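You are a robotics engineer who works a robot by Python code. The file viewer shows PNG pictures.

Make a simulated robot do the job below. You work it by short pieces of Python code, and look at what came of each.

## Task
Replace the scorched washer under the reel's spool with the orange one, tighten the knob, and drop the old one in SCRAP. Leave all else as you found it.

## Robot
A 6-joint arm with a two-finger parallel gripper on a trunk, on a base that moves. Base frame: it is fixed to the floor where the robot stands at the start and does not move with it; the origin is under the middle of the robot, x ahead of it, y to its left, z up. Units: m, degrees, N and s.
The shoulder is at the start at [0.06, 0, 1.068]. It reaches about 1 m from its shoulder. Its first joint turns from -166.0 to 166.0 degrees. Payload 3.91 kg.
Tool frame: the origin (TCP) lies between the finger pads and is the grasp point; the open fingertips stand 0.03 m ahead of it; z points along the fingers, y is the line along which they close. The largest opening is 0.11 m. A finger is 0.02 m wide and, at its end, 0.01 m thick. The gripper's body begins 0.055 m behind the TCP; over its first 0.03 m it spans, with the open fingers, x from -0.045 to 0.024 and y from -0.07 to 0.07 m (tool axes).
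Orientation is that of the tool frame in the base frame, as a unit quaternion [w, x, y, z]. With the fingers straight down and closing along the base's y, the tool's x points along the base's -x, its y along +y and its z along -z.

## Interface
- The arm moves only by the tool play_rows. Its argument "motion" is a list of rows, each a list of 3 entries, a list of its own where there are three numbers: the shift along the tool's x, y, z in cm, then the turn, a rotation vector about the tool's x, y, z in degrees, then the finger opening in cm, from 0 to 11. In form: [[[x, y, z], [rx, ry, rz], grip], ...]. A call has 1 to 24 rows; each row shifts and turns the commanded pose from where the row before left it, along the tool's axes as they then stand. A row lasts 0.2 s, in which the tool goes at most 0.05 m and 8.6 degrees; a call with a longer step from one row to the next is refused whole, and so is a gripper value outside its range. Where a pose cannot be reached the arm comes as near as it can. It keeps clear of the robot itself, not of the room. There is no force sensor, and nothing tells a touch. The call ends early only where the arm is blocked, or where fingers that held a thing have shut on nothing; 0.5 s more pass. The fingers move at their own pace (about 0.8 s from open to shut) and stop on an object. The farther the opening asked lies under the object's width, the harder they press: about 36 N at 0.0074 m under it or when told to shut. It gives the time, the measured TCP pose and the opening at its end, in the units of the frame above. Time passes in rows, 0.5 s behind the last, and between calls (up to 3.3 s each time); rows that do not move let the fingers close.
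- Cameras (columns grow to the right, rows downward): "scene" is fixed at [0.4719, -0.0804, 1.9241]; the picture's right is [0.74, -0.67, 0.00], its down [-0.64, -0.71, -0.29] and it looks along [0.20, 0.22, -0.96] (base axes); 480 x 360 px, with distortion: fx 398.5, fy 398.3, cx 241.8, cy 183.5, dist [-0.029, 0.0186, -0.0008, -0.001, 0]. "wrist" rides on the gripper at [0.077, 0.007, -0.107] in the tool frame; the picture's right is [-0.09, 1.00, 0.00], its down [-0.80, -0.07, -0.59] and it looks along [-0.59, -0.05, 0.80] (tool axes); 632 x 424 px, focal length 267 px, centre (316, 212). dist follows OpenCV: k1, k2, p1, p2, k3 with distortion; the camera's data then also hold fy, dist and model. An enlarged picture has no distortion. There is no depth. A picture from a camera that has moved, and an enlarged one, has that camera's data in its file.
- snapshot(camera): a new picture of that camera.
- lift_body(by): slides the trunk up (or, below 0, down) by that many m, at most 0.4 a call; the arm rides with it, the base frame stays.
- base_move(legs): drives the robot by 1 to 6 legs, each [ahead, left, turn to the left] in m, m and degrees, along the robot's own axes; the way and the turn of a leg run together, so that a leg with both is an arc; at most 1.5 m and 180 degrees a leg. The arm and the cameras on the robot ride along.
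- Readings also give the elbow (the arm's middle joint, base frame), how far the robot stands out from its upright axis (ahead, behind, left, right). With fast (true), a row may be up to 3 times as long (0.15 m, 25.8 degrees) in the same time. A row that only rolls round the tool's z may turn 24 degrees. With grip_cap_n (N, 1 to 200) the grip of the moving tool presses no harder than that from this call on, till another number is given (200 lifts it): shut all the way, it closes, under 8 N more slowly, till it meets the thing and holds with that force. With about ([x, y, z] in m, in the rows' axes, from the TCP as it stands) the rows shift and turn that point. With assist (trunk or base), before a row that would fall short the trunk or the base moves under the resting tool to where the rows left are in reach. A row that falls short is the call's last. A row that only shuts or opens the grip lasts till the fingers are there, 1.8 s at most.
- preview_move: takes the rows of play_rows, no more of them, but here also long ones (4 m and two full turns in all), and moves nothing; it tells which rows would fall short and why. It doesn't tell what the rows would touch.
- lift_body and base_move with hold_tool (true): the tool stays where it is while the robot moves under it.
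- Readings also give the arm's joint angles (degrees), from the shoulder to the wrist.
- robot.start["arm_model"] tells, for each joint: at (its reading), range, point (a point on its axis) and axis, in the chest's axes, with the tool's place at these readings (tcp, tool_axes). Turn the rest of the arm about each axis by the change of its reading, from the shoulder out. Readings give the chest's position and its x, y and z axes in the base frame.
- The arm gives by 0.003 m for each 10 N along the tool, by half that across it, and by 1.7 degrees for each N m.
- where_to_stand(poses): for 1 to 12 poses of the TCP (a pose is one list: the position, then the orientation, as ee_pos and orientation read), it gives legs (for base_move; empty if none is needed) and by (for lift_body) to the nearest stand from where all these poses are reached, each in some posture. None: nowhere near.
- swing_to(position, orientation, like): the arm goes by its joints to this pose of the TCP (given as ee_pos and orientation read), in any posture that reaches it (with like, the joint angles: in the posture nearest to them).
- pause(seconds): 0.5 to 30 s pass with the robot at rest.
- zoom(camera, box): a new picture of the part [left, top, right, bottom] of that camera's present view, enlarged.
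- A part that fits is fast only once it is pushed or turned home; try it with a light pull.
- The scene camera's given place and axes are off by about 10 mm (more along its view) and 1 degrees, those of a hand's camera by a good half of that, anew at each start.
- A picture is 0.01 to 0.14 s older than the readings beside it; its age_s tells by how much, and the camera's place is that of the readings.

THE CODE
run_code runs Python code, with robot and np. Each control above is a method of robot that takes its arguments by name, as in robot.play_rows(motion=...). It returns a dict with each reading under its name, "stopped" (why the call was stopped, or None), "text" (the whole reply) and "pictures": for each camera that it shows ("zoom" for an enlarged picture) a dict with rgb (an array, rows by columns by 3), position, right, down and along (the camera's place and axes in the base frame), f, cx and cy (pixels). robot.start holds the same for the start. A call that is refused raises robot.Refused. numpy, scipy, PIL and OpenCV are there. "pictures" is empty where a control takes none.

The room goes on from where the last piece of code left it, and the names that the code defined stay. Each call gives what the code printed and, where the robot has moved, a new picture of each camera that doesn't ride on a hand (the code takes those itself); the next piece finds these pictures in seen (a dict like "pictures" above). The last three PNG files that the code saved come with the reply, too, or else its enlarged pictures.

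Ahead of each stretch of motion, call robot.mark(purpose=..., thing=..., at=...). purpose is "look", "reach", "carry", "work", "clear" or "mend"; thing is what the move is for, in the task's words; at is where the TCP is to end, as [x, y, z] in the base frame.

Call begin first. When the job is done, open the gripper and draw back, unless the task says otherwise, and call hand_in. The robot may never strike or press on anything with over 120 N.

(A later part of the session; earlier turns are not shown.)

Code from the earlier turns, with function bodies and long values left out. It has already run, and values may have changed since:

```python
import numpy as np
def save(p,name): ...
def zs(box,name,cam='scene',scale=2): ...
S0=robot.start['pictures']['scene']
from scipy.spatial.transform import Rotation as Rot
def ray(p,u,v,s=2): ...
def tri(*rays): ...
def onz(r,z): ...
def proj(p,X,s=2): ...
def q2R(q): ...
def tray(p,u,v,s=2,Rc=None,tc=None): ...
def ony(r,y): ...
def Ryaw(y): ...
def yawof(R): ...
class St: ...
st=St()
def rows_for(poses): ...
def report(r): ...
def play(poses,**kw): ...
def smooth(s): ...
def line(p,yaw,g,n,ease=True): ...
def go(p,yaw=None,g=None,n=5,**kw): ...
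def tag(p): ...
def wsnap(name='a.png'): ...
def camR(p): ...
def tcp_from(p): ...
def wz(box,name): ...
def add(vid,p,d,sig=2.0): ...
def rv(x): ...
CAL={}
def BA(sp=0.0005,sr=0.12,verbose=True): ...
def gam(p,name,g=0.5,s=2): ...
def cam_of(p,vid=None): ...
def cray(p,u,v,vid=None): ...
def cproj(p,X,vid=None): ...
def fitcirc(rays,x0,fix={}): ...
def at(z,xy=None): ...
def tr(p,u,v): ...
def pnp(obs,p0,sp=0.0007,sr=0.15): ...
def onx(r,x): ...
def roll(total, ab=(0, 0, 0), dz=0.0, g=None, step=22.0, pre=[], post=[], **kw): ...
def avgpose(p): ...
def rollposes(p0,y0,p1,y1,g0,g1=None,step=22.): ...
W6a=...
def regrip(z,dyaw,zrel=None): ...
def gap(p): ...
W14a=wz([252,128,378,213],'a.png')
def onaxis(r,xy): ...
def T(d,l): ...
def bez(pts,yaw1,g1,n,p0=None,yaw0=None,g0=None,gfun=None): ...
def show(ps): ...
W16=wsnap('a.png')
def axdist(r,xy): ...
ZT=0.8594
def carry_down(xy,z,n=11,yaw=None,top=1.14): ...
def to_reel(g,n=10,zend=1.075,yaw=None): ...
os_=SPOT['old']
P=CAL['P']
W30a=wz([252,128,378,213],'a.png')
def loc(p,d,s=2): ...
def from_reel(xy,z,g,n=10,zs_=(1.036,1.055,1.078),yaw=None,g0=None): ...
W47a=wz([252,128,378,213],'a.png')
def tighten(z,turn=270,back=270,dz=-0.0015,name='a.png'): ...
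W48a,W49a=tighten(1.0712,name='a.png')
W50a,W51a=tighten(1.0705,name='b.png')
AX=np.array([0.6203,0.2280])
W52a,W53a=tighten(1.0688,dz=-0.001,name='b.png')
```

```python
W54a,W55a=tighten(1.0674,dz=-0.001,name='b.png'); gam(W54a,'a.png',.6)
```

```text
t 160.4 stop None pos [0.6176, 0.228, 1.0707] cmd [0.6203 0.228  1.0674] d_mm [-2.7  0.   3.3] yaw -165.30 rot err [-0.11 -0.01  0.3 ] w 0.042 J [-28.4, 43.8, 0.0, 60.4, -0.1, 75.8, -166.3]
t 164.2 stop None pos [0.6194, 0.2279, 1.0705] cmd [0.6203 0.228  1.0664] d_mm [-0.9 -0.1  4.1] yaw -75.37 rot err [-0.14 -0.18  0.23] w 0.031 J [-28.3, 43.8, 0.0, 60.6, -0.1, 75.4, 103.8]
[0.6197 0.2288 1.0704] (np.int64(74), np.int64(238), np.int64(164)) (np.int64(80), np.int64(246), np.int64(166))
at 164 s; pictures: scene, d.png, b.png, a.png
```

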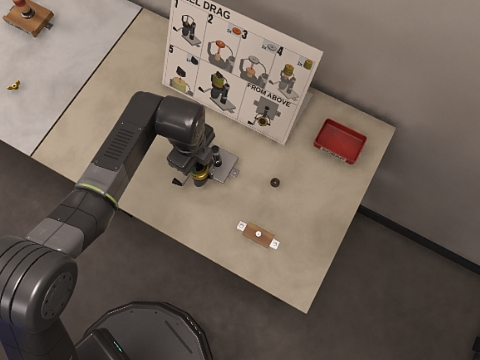

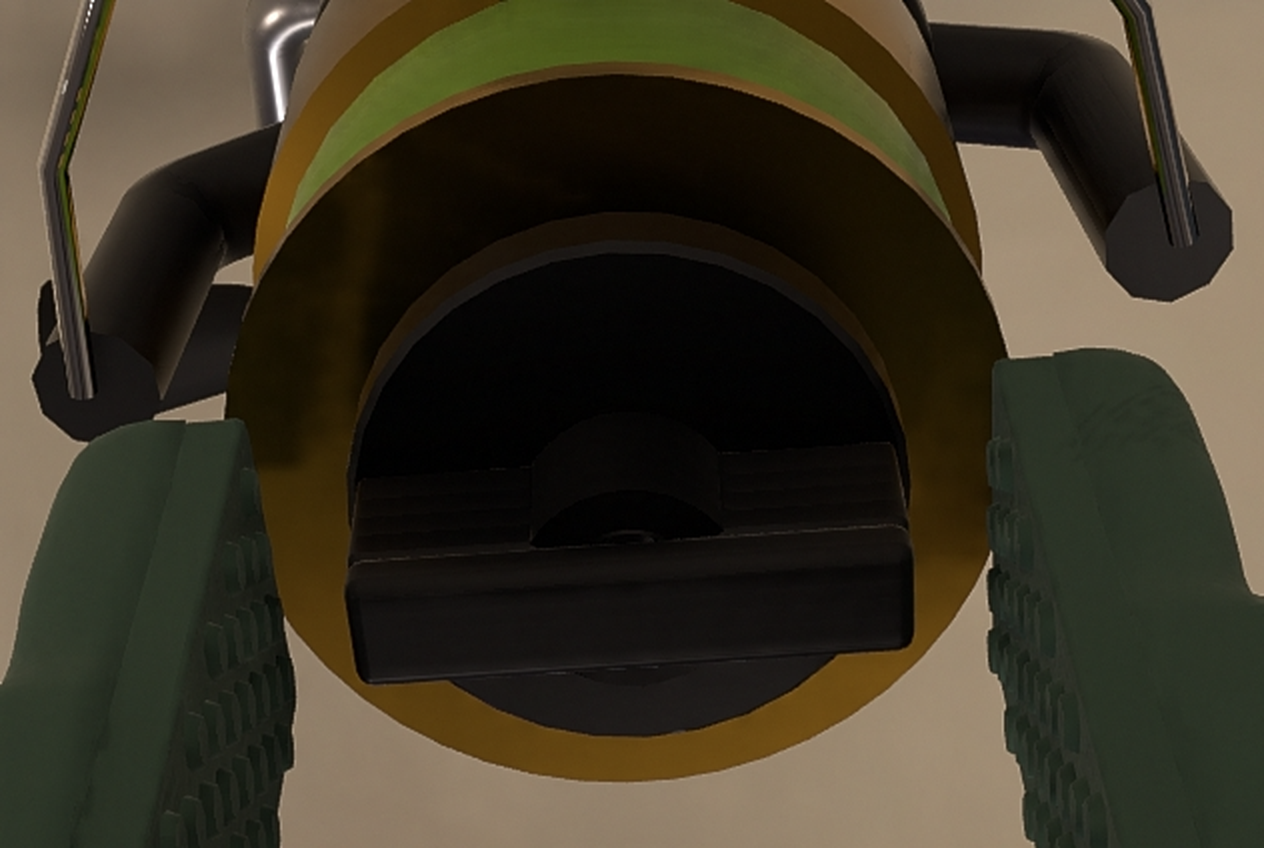

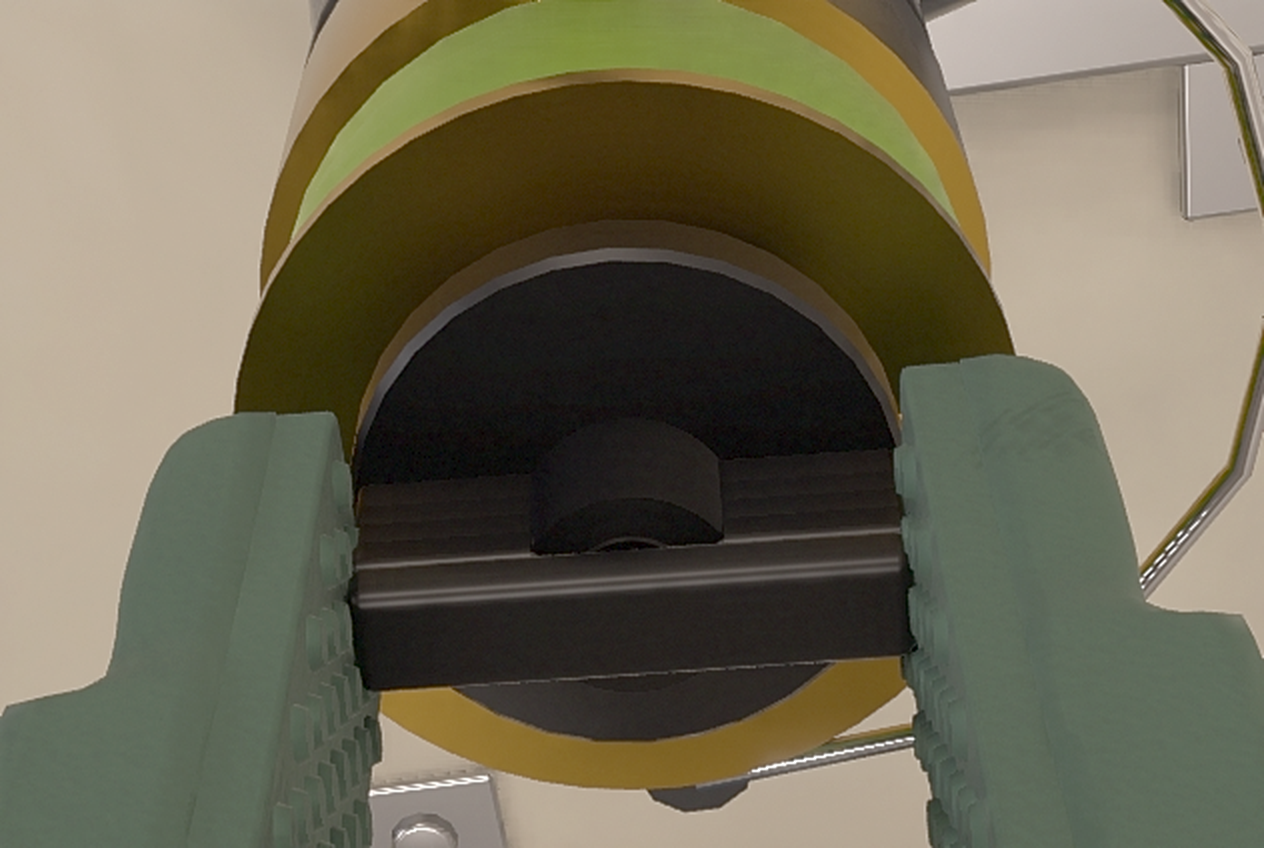

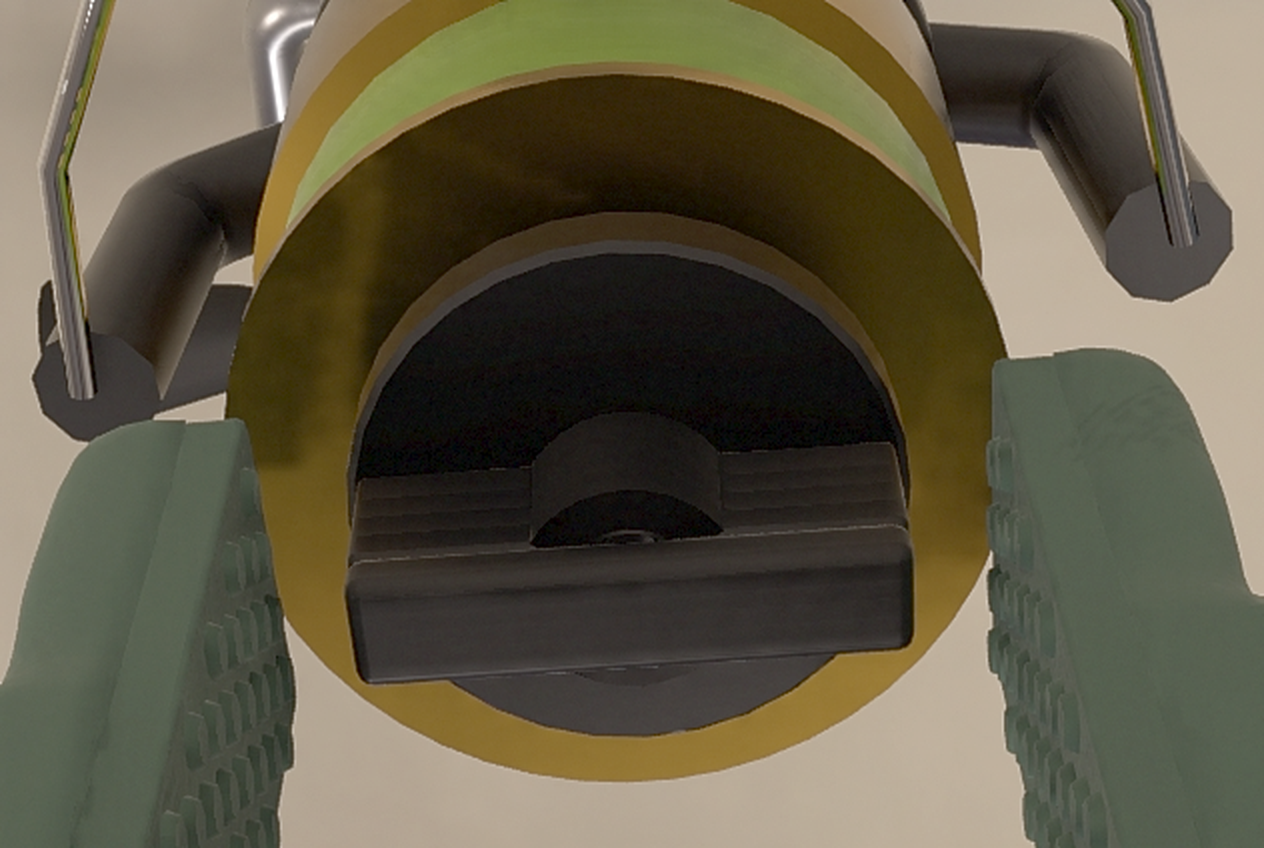

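```python
W56a,W57a=tighten(1.0658,turn=70,dz=-0.0002,name='b.png'); gam(W56a,'a.png',.6)
```

```text
t 168.1 stop None pos [0.619, 0.2273, 1.069] cmd [0.6203 0.228  1.0658] d_mm [-1.3 -0.7  3.2] yaw -165.52 rot err [0.11 0.01 0.08] w 0.0421 J [-28.3, 43.8, 0.0, 60.5, 0.0, 75.6, -166.2]
t 170.2 stop None pos [0.6202, 0.2272, 1.0692] cmd [0.6203 0.228  1.0656] d_mm [-0.1 -0.8  3.6] yaw 124.56 rot err [0.   0.   0.16] w 0.0116 J [-28.3, 44.0, 0.0, 60.3, 0.0, 75.7, -96.3]
[0.6222 0.2282 1.0698] (np.int64(86), np.int64(246), np.int64(160)) (np.int64(84), np.int64(252), np.int64(168))
at 170 s; pictures: scene, d.png, b.png, a.png
```

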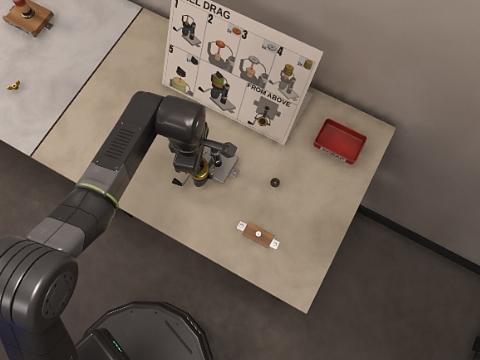

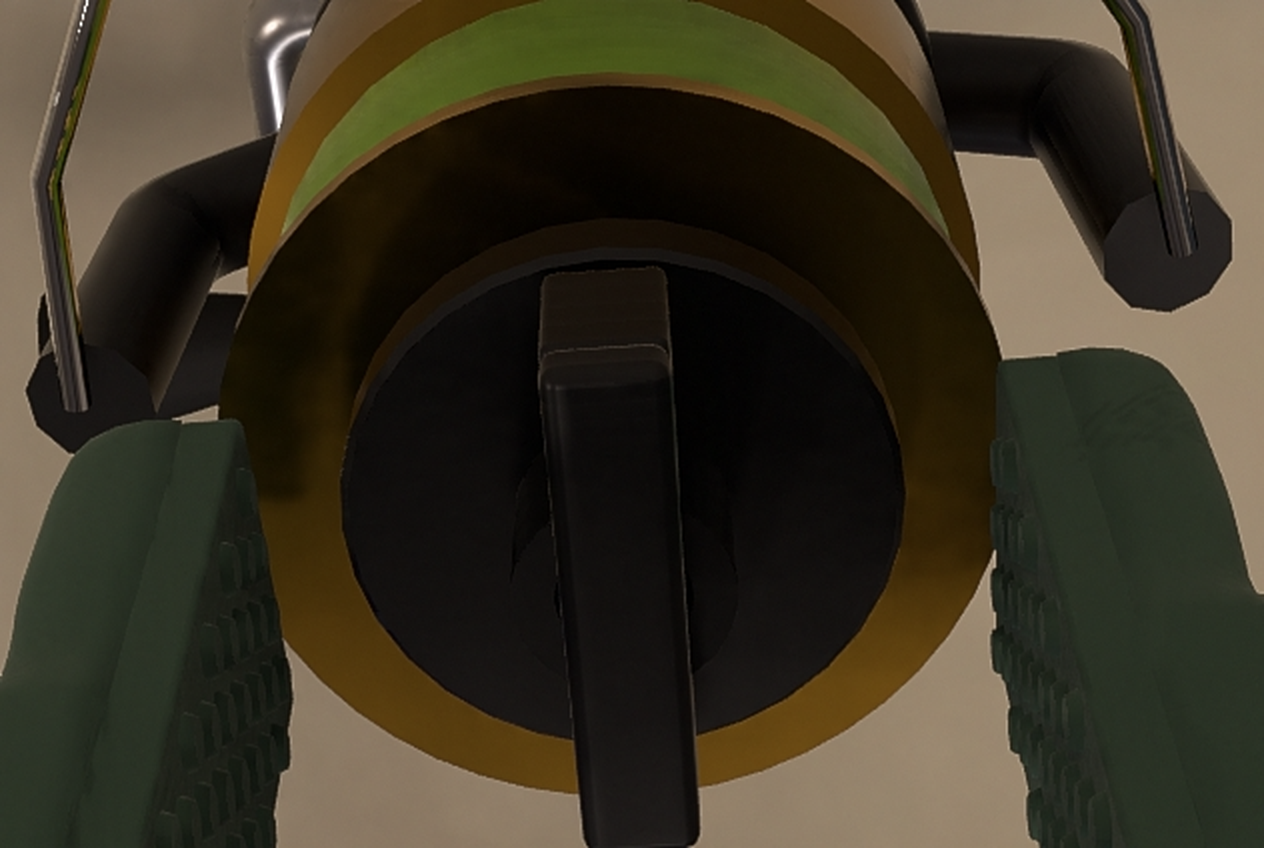

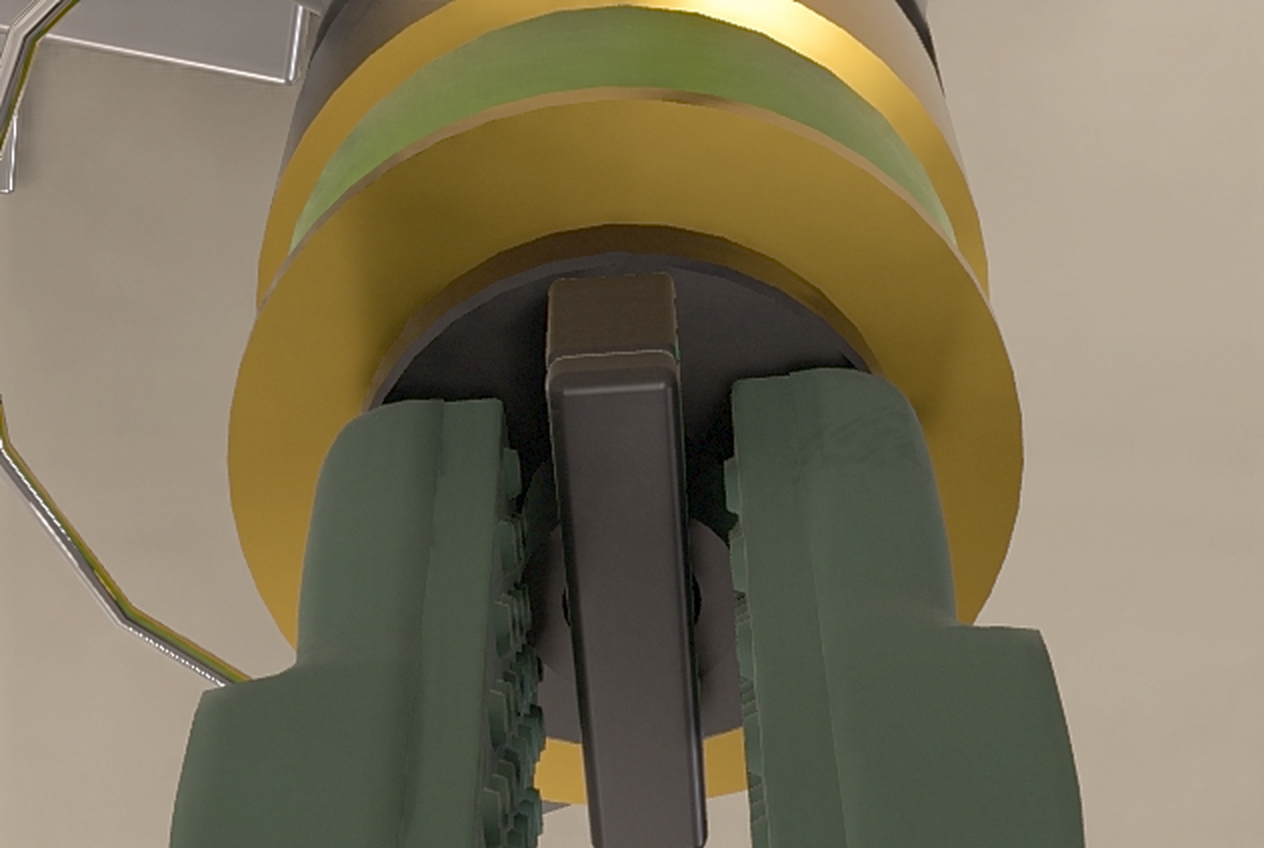

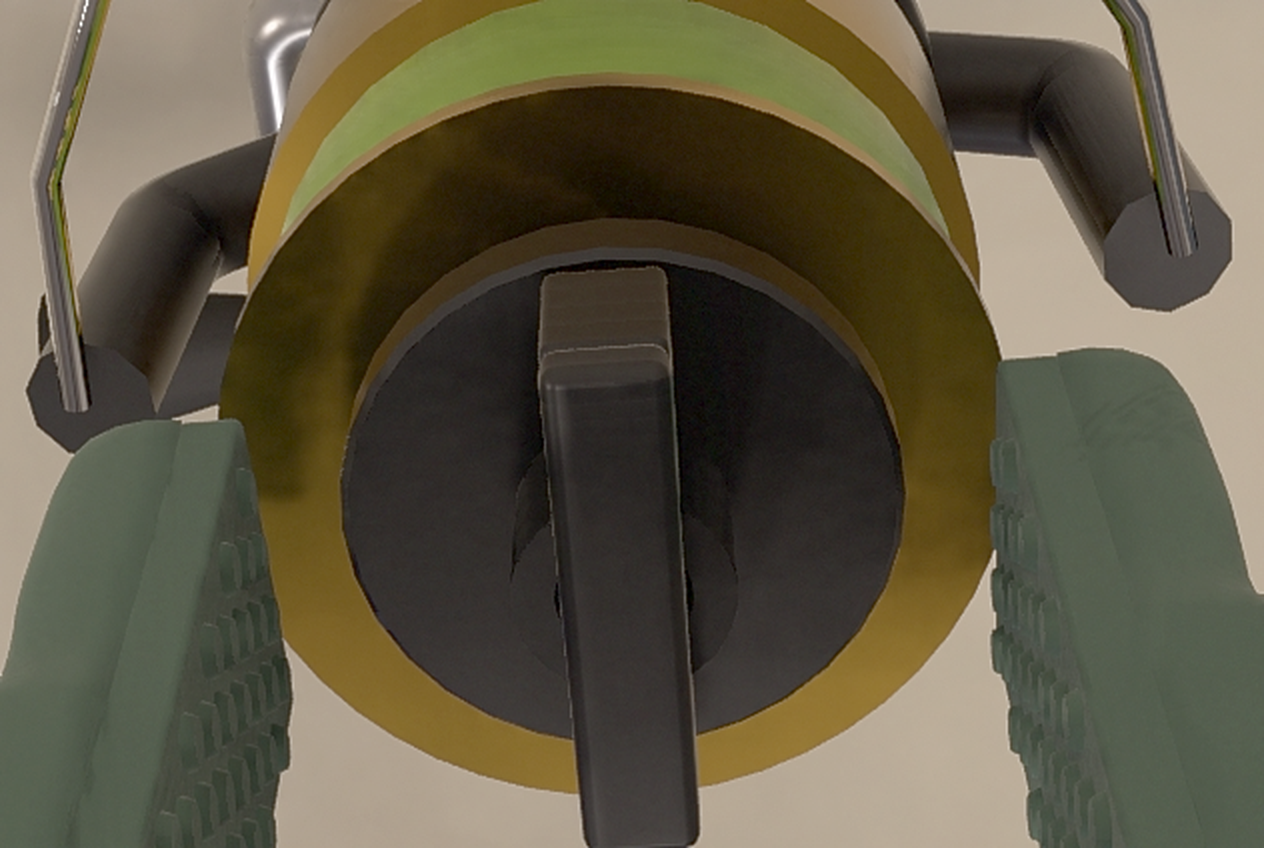

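```python
TOT=1420
def more(a):
    global TOT
    r=roll(-a,step=15); TOT+=a
    b=wz([252,128,378,213],'b.png'); gam(b,'b.png',.6); print(TOT); return b
W58a=more(28)
```

```text
t 171.1 stop None pos [0.6203, 0.2272, 1.0692] cmd [0.6203 0.228  1.0656] d_mm [ 0.  -0.8  3.6] yaw 96.49 rot err [0.08 0.09 0.09] w 0.0116 J [-28.3, 44.0, 0.0, 60.4, 0.1, 75.6, -68.2]
1448
at 171 s; pictures: scene, b.png
```

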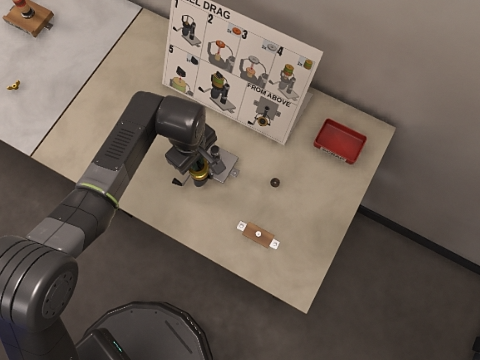

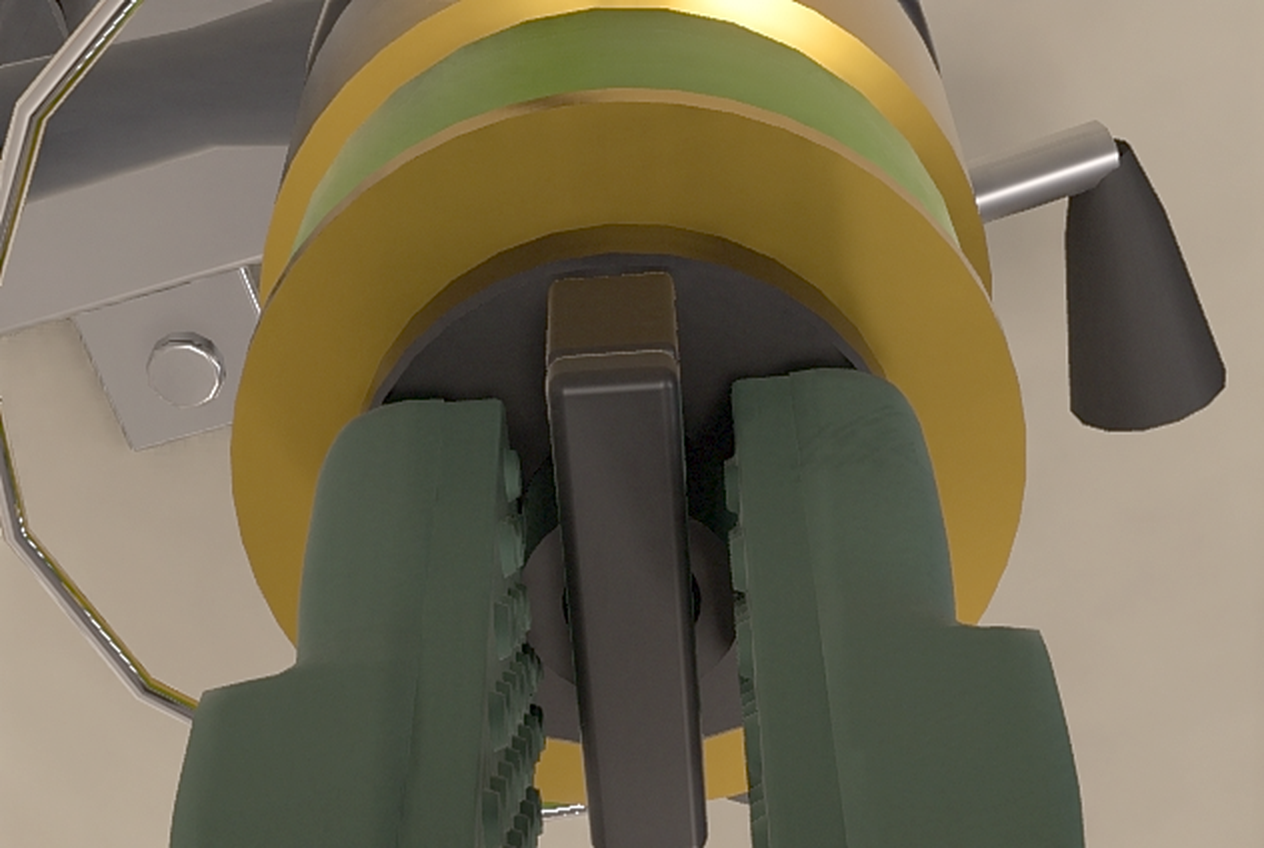

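```python
def barpos(p):
    a=p['rgb'][380:390,255:385].astype(float).mean(0); y=(a[:,0]-a[:,2])/(a.sum(1)+10)>0.25
    i=66
    l=i
    while l>0 and not y[l]: l-=1
    r_=i
    while r_<len(y)-1 and not y[r_]: r_+=1
    return 2*(l+255),2*(r_+255)
b0=barpos(W58a); print(barpos(W57a),b0)
for i in range(7):
    Wx=more(25); b=barpos(Wx); print(b)
    if abs(b[0]-b0[0])>4 or abs(b[1]-b0[1])>4 or st.last['width']>0.0123 or st.last['stopped']: break
```

```text
(584, 702) (580, 702)
t 172.0 stop None pos [0.6205, 0.2275, 1.0691] cmd [0.6203 0.228  1.0656] d_mm [ 0.2 -0.5  3.5] yaw 71.61 rot err [-0.13  0.19  0.21] w 0.0115 J [-28.3, 44.1, 0.0, 60.1, 0.1, 75.9, -43.3]
1473
(606, 740)
at 172 s; pictures: scene, b.png
```

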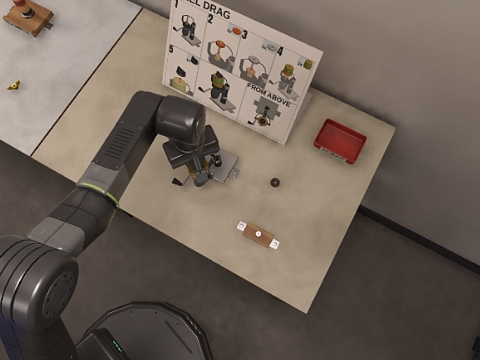

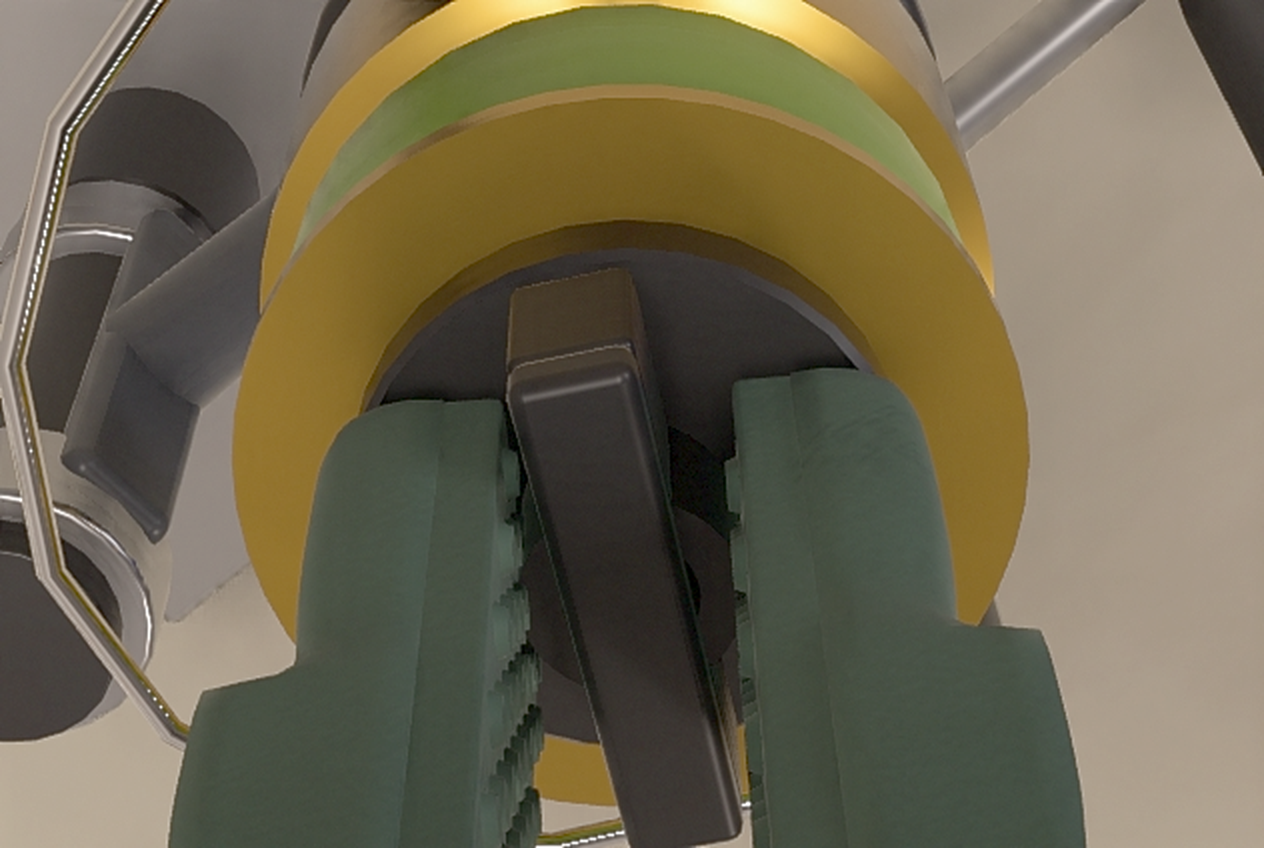

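```python
def lagof(p,pts,z=.0200):
    q=[onz(tr(p,u,v),z) for u,v in pts]; d=(q[0]+q[1]-q[2]-q[3]); return np.degrees(np.arctan2(d[1],d[0]))
l=lagof(Wx,[(509,392),(637,371),(620,850),(742,835)]); print('lag',l,'knob angle',st.yaw-l)
W60a=more(9)
```

```text
lag -6.653668199159212 knob angle 78.05366819915922
t 172.7 stop None pos [0.6205, 0.2271, 1.069] cmd [0.6203 0.228  1.0656] d_mm [ 0.2 -0.9  3.4] yaw 63.44 rot err [-0.24  0.39  1.04] w 0.0121 J [-28.3, 44.2, 0.0, 60.0, 0.1, 76.1, -35.1]
1482
at 173 s; pictures: scene, b.png
```

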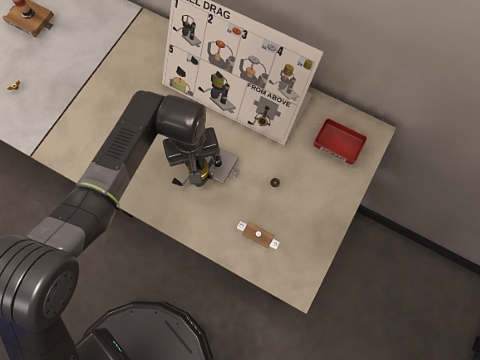

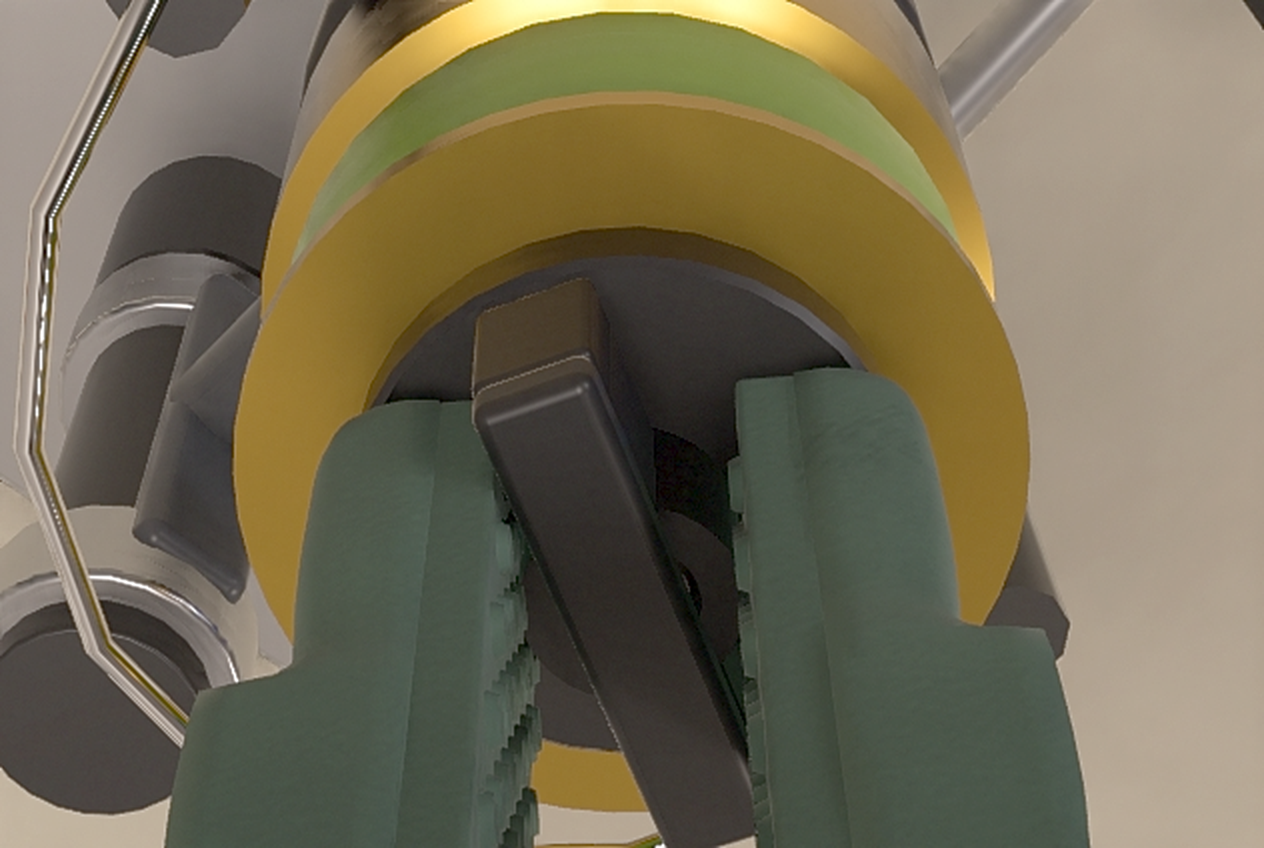

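```python
l=lagof(W60a,[(474,415),(595,375),(668,860),(785,828)]); print('lag',l,'knob angle',63.44-l)
def edge(p,a,b,z=.02):
    d=onz(tr(p,*a),z)-onz(tr(p,*b),z); return np.degrees(np.arctan2(d[1],d[0]))
print(71.61-edge(Wx,(510,410),(618,846)),63.44-edge(W60a,(478,430),(663,846)))
print(st.last['text'])
b=onz(cray(S0,680,282,'S'),0.88); print('bin',b)
Sb=zs([300,110,380,170],'a.png')
rim=[onz(cray(Sb,u,v,'S'),0.893) for u,v in [(327,92),(812,322),(655,622),(168,385)]]
for q in rim: print(q)
print('rim h',tri(cray(Sb,178,385,'S'),cray(W16,128,516,16)), 'base',onz(cray(Sb,163,428,'S'),ZT),onz(cray(W16,190,450,16),ZT))
```

```text
lag -15.402202515960141 knob angle 78.84220251596014
78.07157019411436 78.80622000293107
t: 172.7
ee_pos: [0.6205, 0.2271, 1.069]
orientation: [-0.004, -0.526, 0.851, 0.0]
width: 0.0121
joint angles: [-28.3, 44.2, 0.0, 60.0, 0.1, 76.1, -35.1]
elbow: [0.2919, 0.1257, 1.4101]
joints allow a turn about the tool's z of: [200.0, -130.0]
trunk travel left (down, up): [-0.483, 0.057]
robot x, y, heading: [0.0021, 0.0022, 0.0]
stands out: [0.681, 0.28, 0.336, 0.28]
chest position: [-0.001, -0.0, 1.0692]
chest axes: [[1.0, 0.0, -0.001], [0.0, 1.0, -0.0007], [0.001, 0.0007, 1.0]]
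bin [0.9907 0.0588 0.88  ]
[1.0116 0.1316 0.893 ]
[1.0528 0.0113 0.893 ]
[ 0.9691 -0.0149  0.893 ]
[0.9284 0.1041 0.893 ]
rim h (array([0.9312, 0.1027, 0.8914]), [0.00036397106592870075, 0.0003639710659287799]) base [0.9338 0.1031 0.8594] [0.934  0.104  0.8594]
at 173 s; pictures: a.png
```

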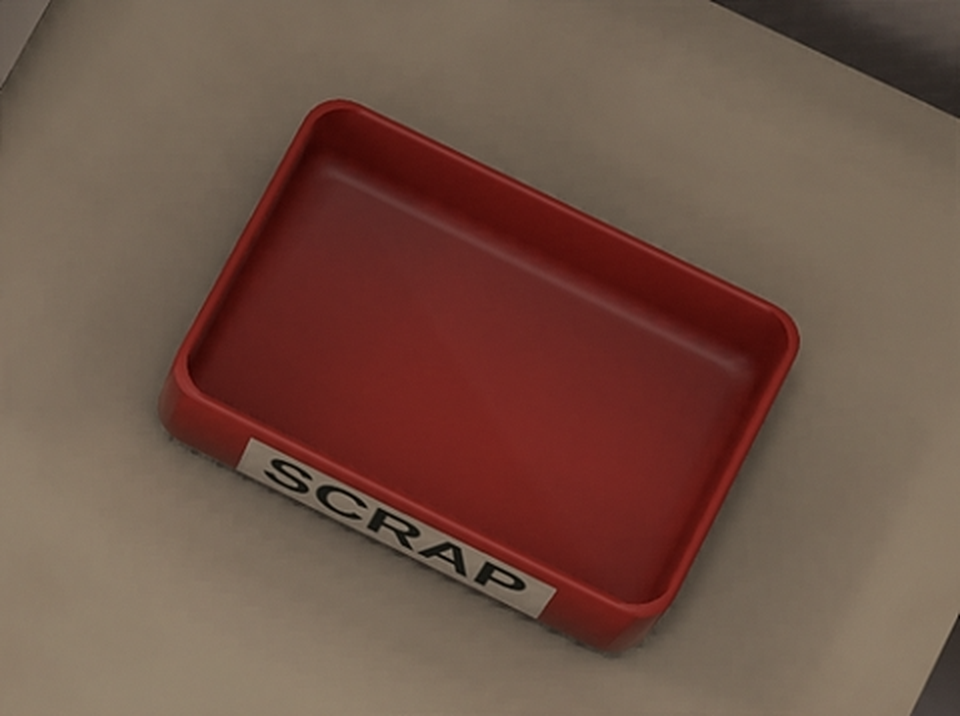

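```python
robot.mark(purpose='clear',thing='knob',at=list(at(1.10)))
p=st.p.copy()
r=play([(p,st.R,3.7),(p+[0,0,.008],st.R,3.7),(p+[0,0,.024],st.R,3.7)])
W61a=wz([252,110,378,195],'a.png'); gam(W61a,'a.png',.6); t,R=avgpose(W61a); print(t,yawof(R),tcp_from(W61a)[0])
W61b=wz([190,30,400,190],'b.png')
```

```text
t 174.2 stop None pos [0.6184, 0.2277, 1.0921] cmd [0.6203 0.228  1.0896] d_mm [-1.9 -0.3  2.5] yaw 62.42 rot err [0.26 0.02 0.02] w 0.0371 J [-28.3, 42.6, 0.0, 58.8, 0.2, 78.5, -34.1]
[0.6185 0.2277 1.0922] 62.30486373946932 [0.6186 0.2278 1.0924]
at 174 s; pictures: scene, a.png, b.png
```

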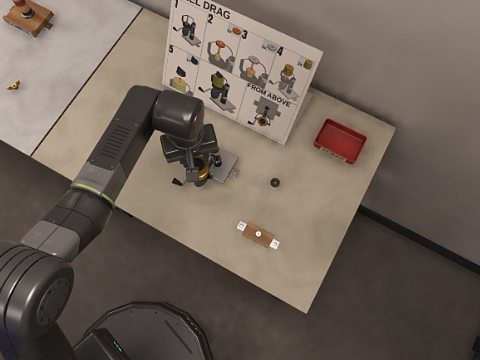

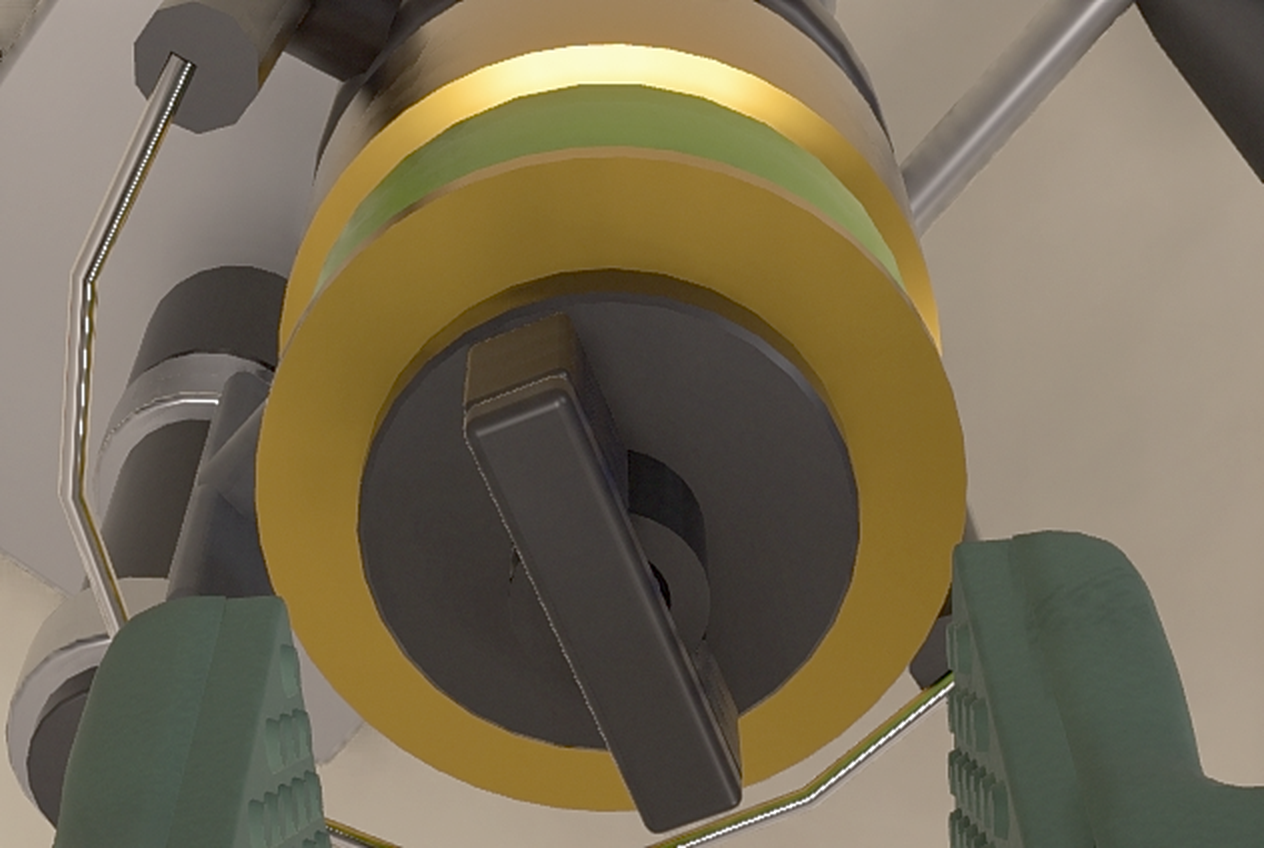

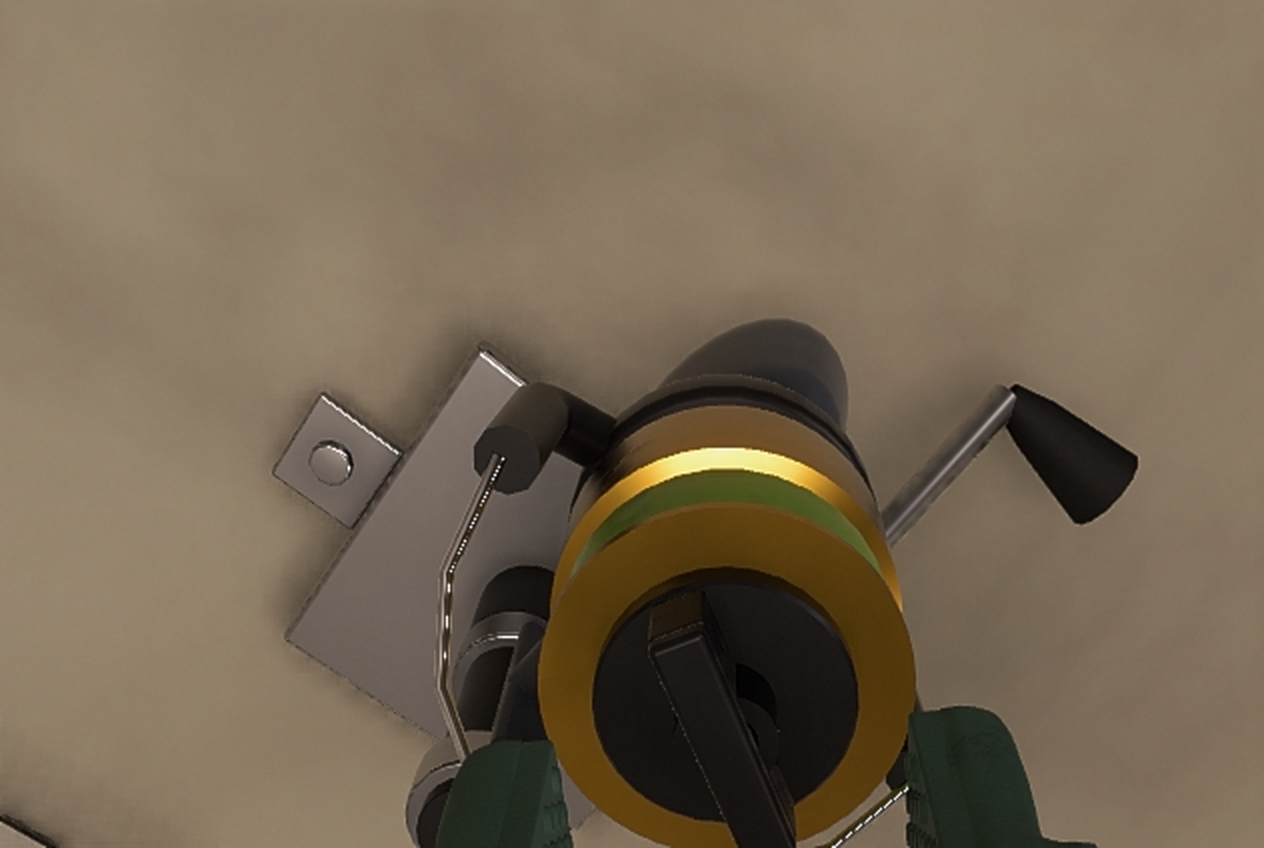

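```python
t,R=pnp([(W61b,k,u,v,2) for k,(u,v) in dict(rbolt=(330,464),rtab1=(323,394),rtab2=(273,472),pc_near=(481,346),pc_far=(285,639),armR=(507,459),b8=(499,456),b7=(446,574),b6=(442,691)).items()]+[(W61a,'b1',807,799,3)],W61a)
CAL['cams'][61]=(t+R@CAL['tc'],R@CAL['Rc'])
rs=[cray(W61a,u,v,61) for u,v in [(468,430),(570,390),(741,806),(650,835)]]
for z in (1.048,1.049,1.0495,1.05,1.051): print(z,np.mean([onz(q,z) for q in rs],0)[:2]-P['shaft'][:2])
print('orig top',np.mean([P[k] for k in('kLn','kLf','kRn','kRf')],0))
st.p=st.p+np.array([-0.0005,0,0.0024])
old=os_+np.array([0.0,0.0]); YO=12.0
ps=bez([at(1.115,AX+(old-AX)*.15),at(1.15,old),at(0.912,old)],YO,3.7,10)+[(at(0.899,old),Ryaw(YO),3.7)]; show(ps)
BIN=np.array([0.989,0.055])
def tiltpose(tip,a,yaw=YO):
    R=Ryaw(yaw)@Rot.from_euler('y',-a,degrees=True).as_matrix(); return np.array(tip)-R@[0,0,.029],R
for a in (30,35,40,45):
    q,R=tiltpose(at(0.88,BIN),a); q2,_=tiltpose(at(0.92,BIN-[.01,0]),a)
    print(a,q,R[:,2],robot.preview_move(motion=rows_for(ps+[(q2,R,0),(q,R,0)]))['text'])
```

```text
pnp [0.6187 0.2278 1.092 ] vs cmd mm [-1.59 -0.24  2.45] [ 0.25 -0.06 -0.11] cost 7.7
1.048 [0.0005 0.0004]
1.049 [ 0.0002 -0.    ]
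1.0495 [ 0.     -0.0003]
1.05 [-0.0001 -0.0005]
1.051 [-0.0004 -0.0009]
orig top [0.6199 0.2277 1.0494]
[0.6321 0.2178 1.1001] r 0.016 58.4 3.7
[0.6532 0.2001 1.1069] r 0.043 53.8 3.7
[0.681  0.1769 1.1076] r 0.079 48.6 3.7
[0.7115 0.1512 1.0965] r 0.119 43.0 3.7
[0.7385 0.1286 1.0703] r 0.154 37.2 3.7
[0.7569 0.1131 1.0334] r 0.179 31.4 3.7
[0.7671 0.1045 0.9941] r 0.192 25.8 3.7
[0.7718 0.1005 0.9583] r 0.198 20.6 3.7
[0.7734 0.0992 0.9299] r 0.200 16.0 3.7
[0.7736 0.099  0.912 ] r 0.200 12.0 3.7
[0.7736 0.099  0.899 ] r 0.200 12.0 3.7
30 [0.9748 0.052  0.9051] [ 0.4891  0.104  -0.866 ] would fall short: row 12, 13 (row 12: joint 3 at its end (1 is at the shoulder); short by 0.031 m and 4.0 degrees; no clear posture reaches the last pose from here; it does with the base 0.1 m ahead and 0.0 to the left; with assist the robot looks for a place from which the rows are in reach)
35 [0.9727 0.0515 0.9038] [ 0.561   0.1193 -0.8192] would fall short: row 13 (row 13: joint 3 at its end (1 is at the shoulder); short by 0.021 m and 0.0 degrees; no clear posture reaches the last pose from here; it does with the base 0.1 m ahead and 0.0 to the left; it does with the tool turned by [6.0, -29.0, 0.0] degrees about the base axes; with assist the robot looks for a place from which the rows are in reach)
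40 [0.9708 0.0511 0.9022] [ 0.6287  0.1336 -0.766 ] every row is in reach
45 [0.9689 0.0507 0.9005] [ 0.6917  0.147  -0.7071] every row is in reach
at 174 s; pictures: scene
```

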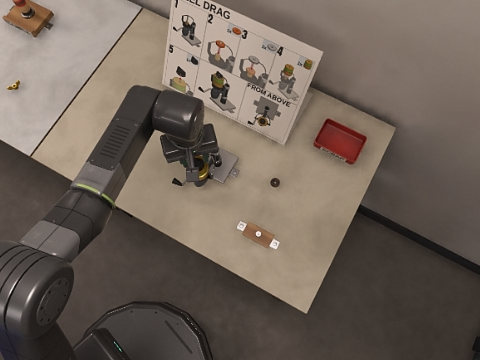

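```python
robot.mark(purpose='reach',thing='scorched washer',at=list(at(0.8897,old)))
r=play(ps); st.yaw=YO
W62a=wz([252,128,378,213],'a.png'); gam(W62a,'a.png',.6); print(avgpose(W62a)[0])
```

```text
t 176.7 stop None pos [0.7736, 0.0979, 0.8986] cmd [0.7736 0.099  0.899 ] d_mm [-0.  -1.1 -0.4] yaw 12.29 rot err [-0.15  0.33  0.29] w 0.0371 J [-13.1, 70.1, 0.0, 37.4, 0.0, 72.7, 0.8]
[0.7746 0.0982 0.899 ]
at 177 s; pictures: scene, a.png
```

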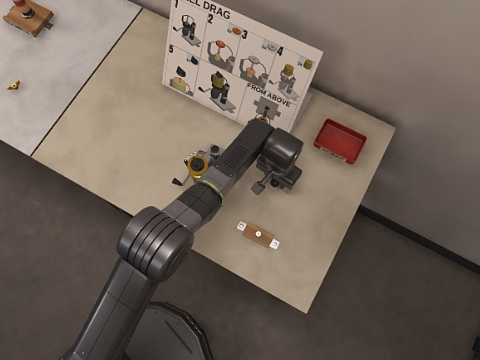

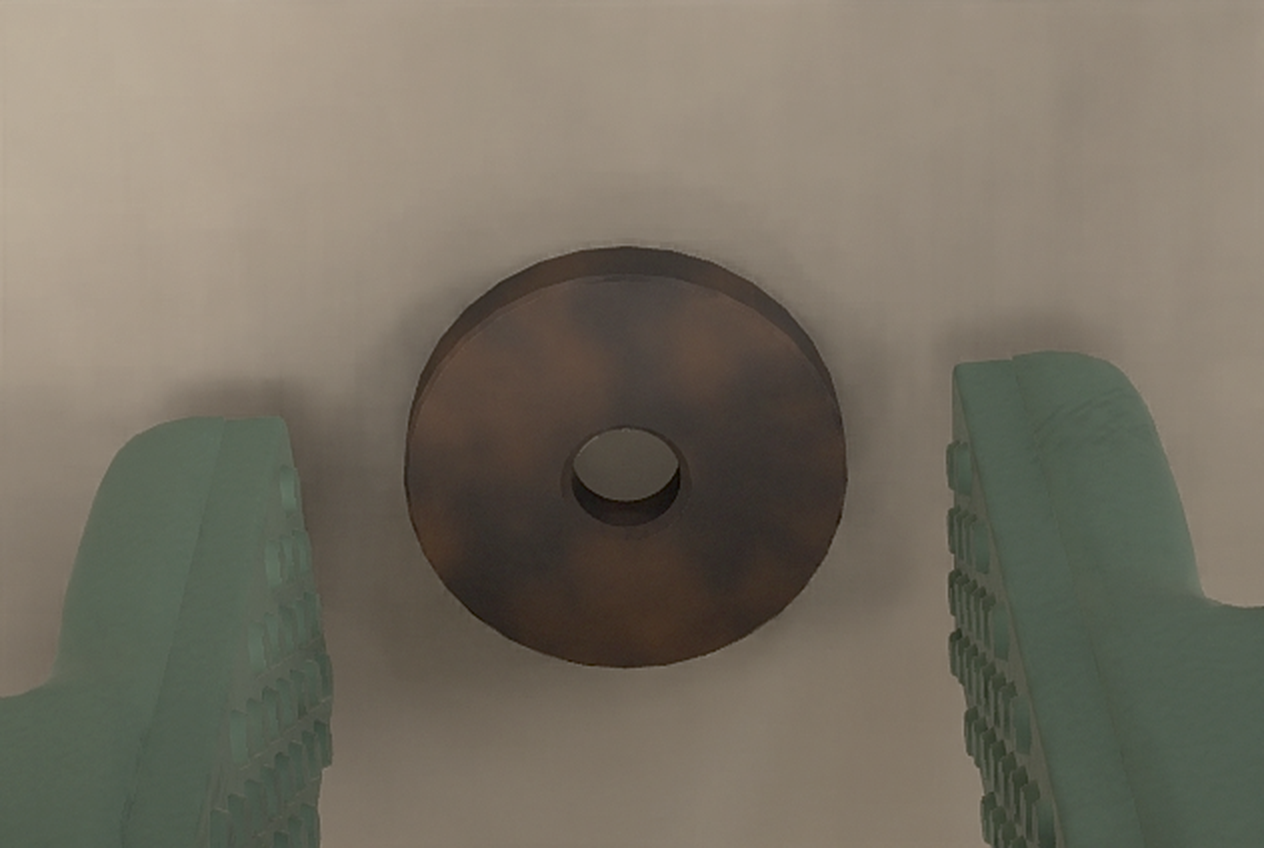

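```python
c,e=fitcirc([tr(W62a,u,v) for u,v in [(625,274),(628,668),(404,475),(848,468)]],[0,0,.035,.01355],{3:.01355}); print(c,e)
c0,e=fitcirc([tr(W30a,u,v) for u,v in [(630,339),(632,743),(401,548),(864,542)]],[0,0,.027,.01355],{3:.01355}); print(c0,e)
dz=np.clip(c[2]-c0[2],0.0082,0.0092); q=st.p+st.R@np.array([c[0],c[1],dz]); print(q)
r=play([((st.p+2*q)/3,st.R,3.7),(q,st.R,3.7),(q,st.R,0.0)],grip_cap_n=15)
W63a=wz([252,128,378,213],'a.png'); gam(W63a,'a.png',.6)
tip0=st.p-[0,0,.029]
tp=bez([tip0+[0,0,.10],at(0.975,BIN-[.03,0]),at(0.884,BIN)],YO,0,11,p0=tip0)
ps=[]
for i,(p_,_,_) in enumerate(tp):
    a=42*smooth(min(1,max(0,(i+0.5)/8.0))); q_,R_=tiltpose(p_,a); ps.append((q_,R_,0)); print(p_,round(a,1))
print(robot.preview_move(motion=rows_for(ps))['text'])
```

```text
[ 0.0007 -0.0002  0.0358  0.0135] 0.007
[0.0006 0.0001 0.0273 0.0135] 0.012
[0.773  0.0987 0.8906]
t 178.8 stop None pos [0.7721, 0.0985, 0.8901] cmd [0.773  0.0987 0.8906] d_mm [-0.9 -0.2 -0.5] yaw 11.93 rot err [ 0.11  0.01 -0.07] w 0.0256 J [-13.0, 70.5, 0.0, 38.0, 0.1, 71.5, 1.1]
[0.7742 0.0984 0.875 ] 0.5
[0.781  0.0968 0.8949] 3.9
[0.7975 0.093  0.9158] 9.7
[0.8232 0.0872 0.9325] 17.1
[0.8547 0.0801 0.9423] 24.9
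[0.8884 0.0728 0.945 ] 32.3
[0.9211 0.066  0.9405] 38.1
[0.9498 0.0605 0.9293] 41.5
[0.9711 0.0569 0.9133] 42
[0.9836 0.0553 0.8964] 42
[0.989 0.055 0.884] 42
every row is in reach
at 179 s; pictures: scene, a.png
```

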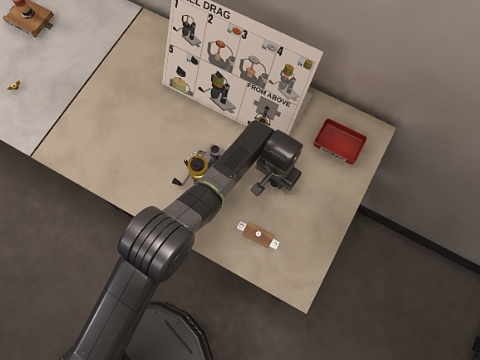

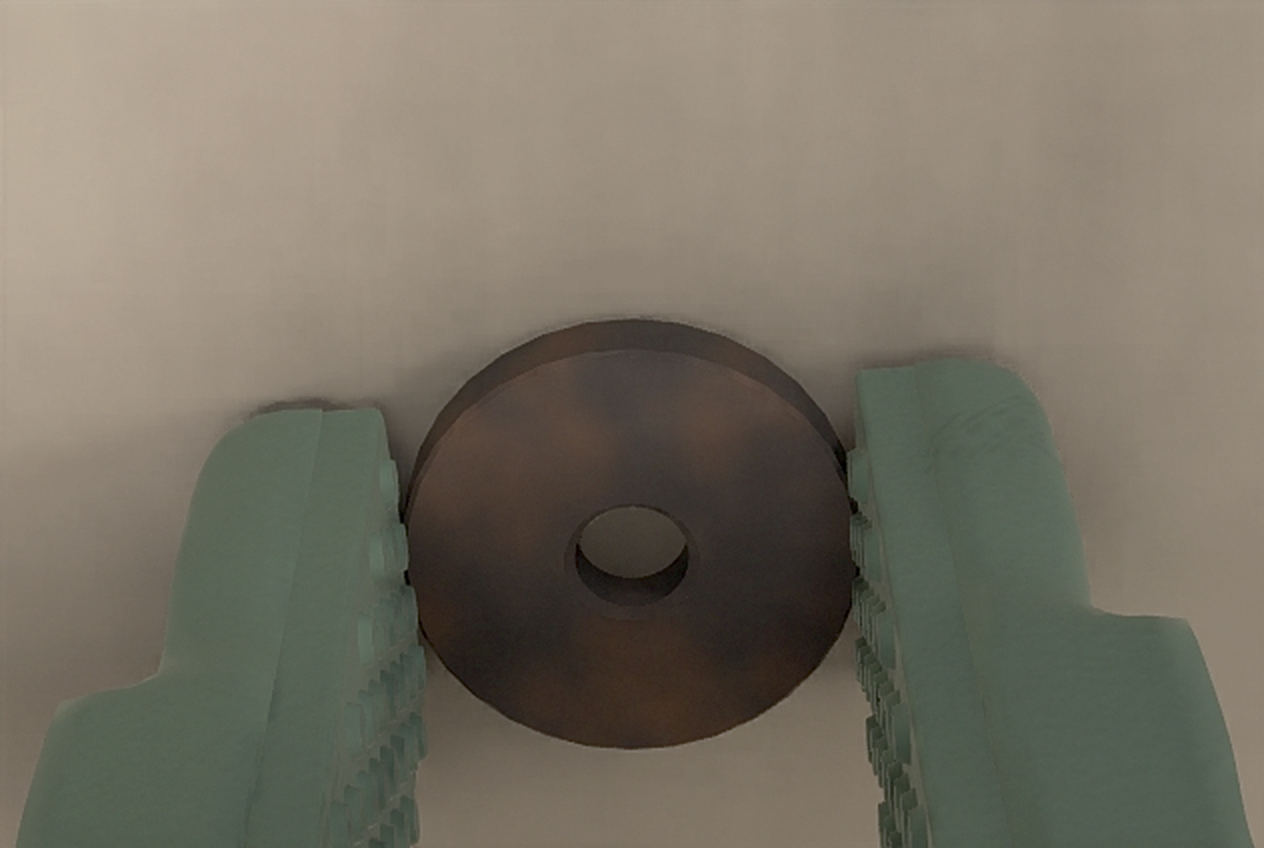

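```python
robot.mark(purpose='carry',thing='scorched washer',at=list(ps[-1][0]))
PS_BIN=ps
r=play(ps)
W64=wsnap('a.png'); zs([280,95,385,185],'b.png')
```

```text
t 181.5 stop None pos [0.9696, 0.0499, 0.907] cmd [0.97   0.051  0.9056] d_mm [-0.4 -1.1  1.4] yaw 11.76 rot err [ 0.14 -0.18 -0.15] w 0.0255 J [-6.4, 83.6, 0.0, 14.2, 5.8, 40.2, -8.4]
at 181 s; pictures: scene, a.png, b.png
```

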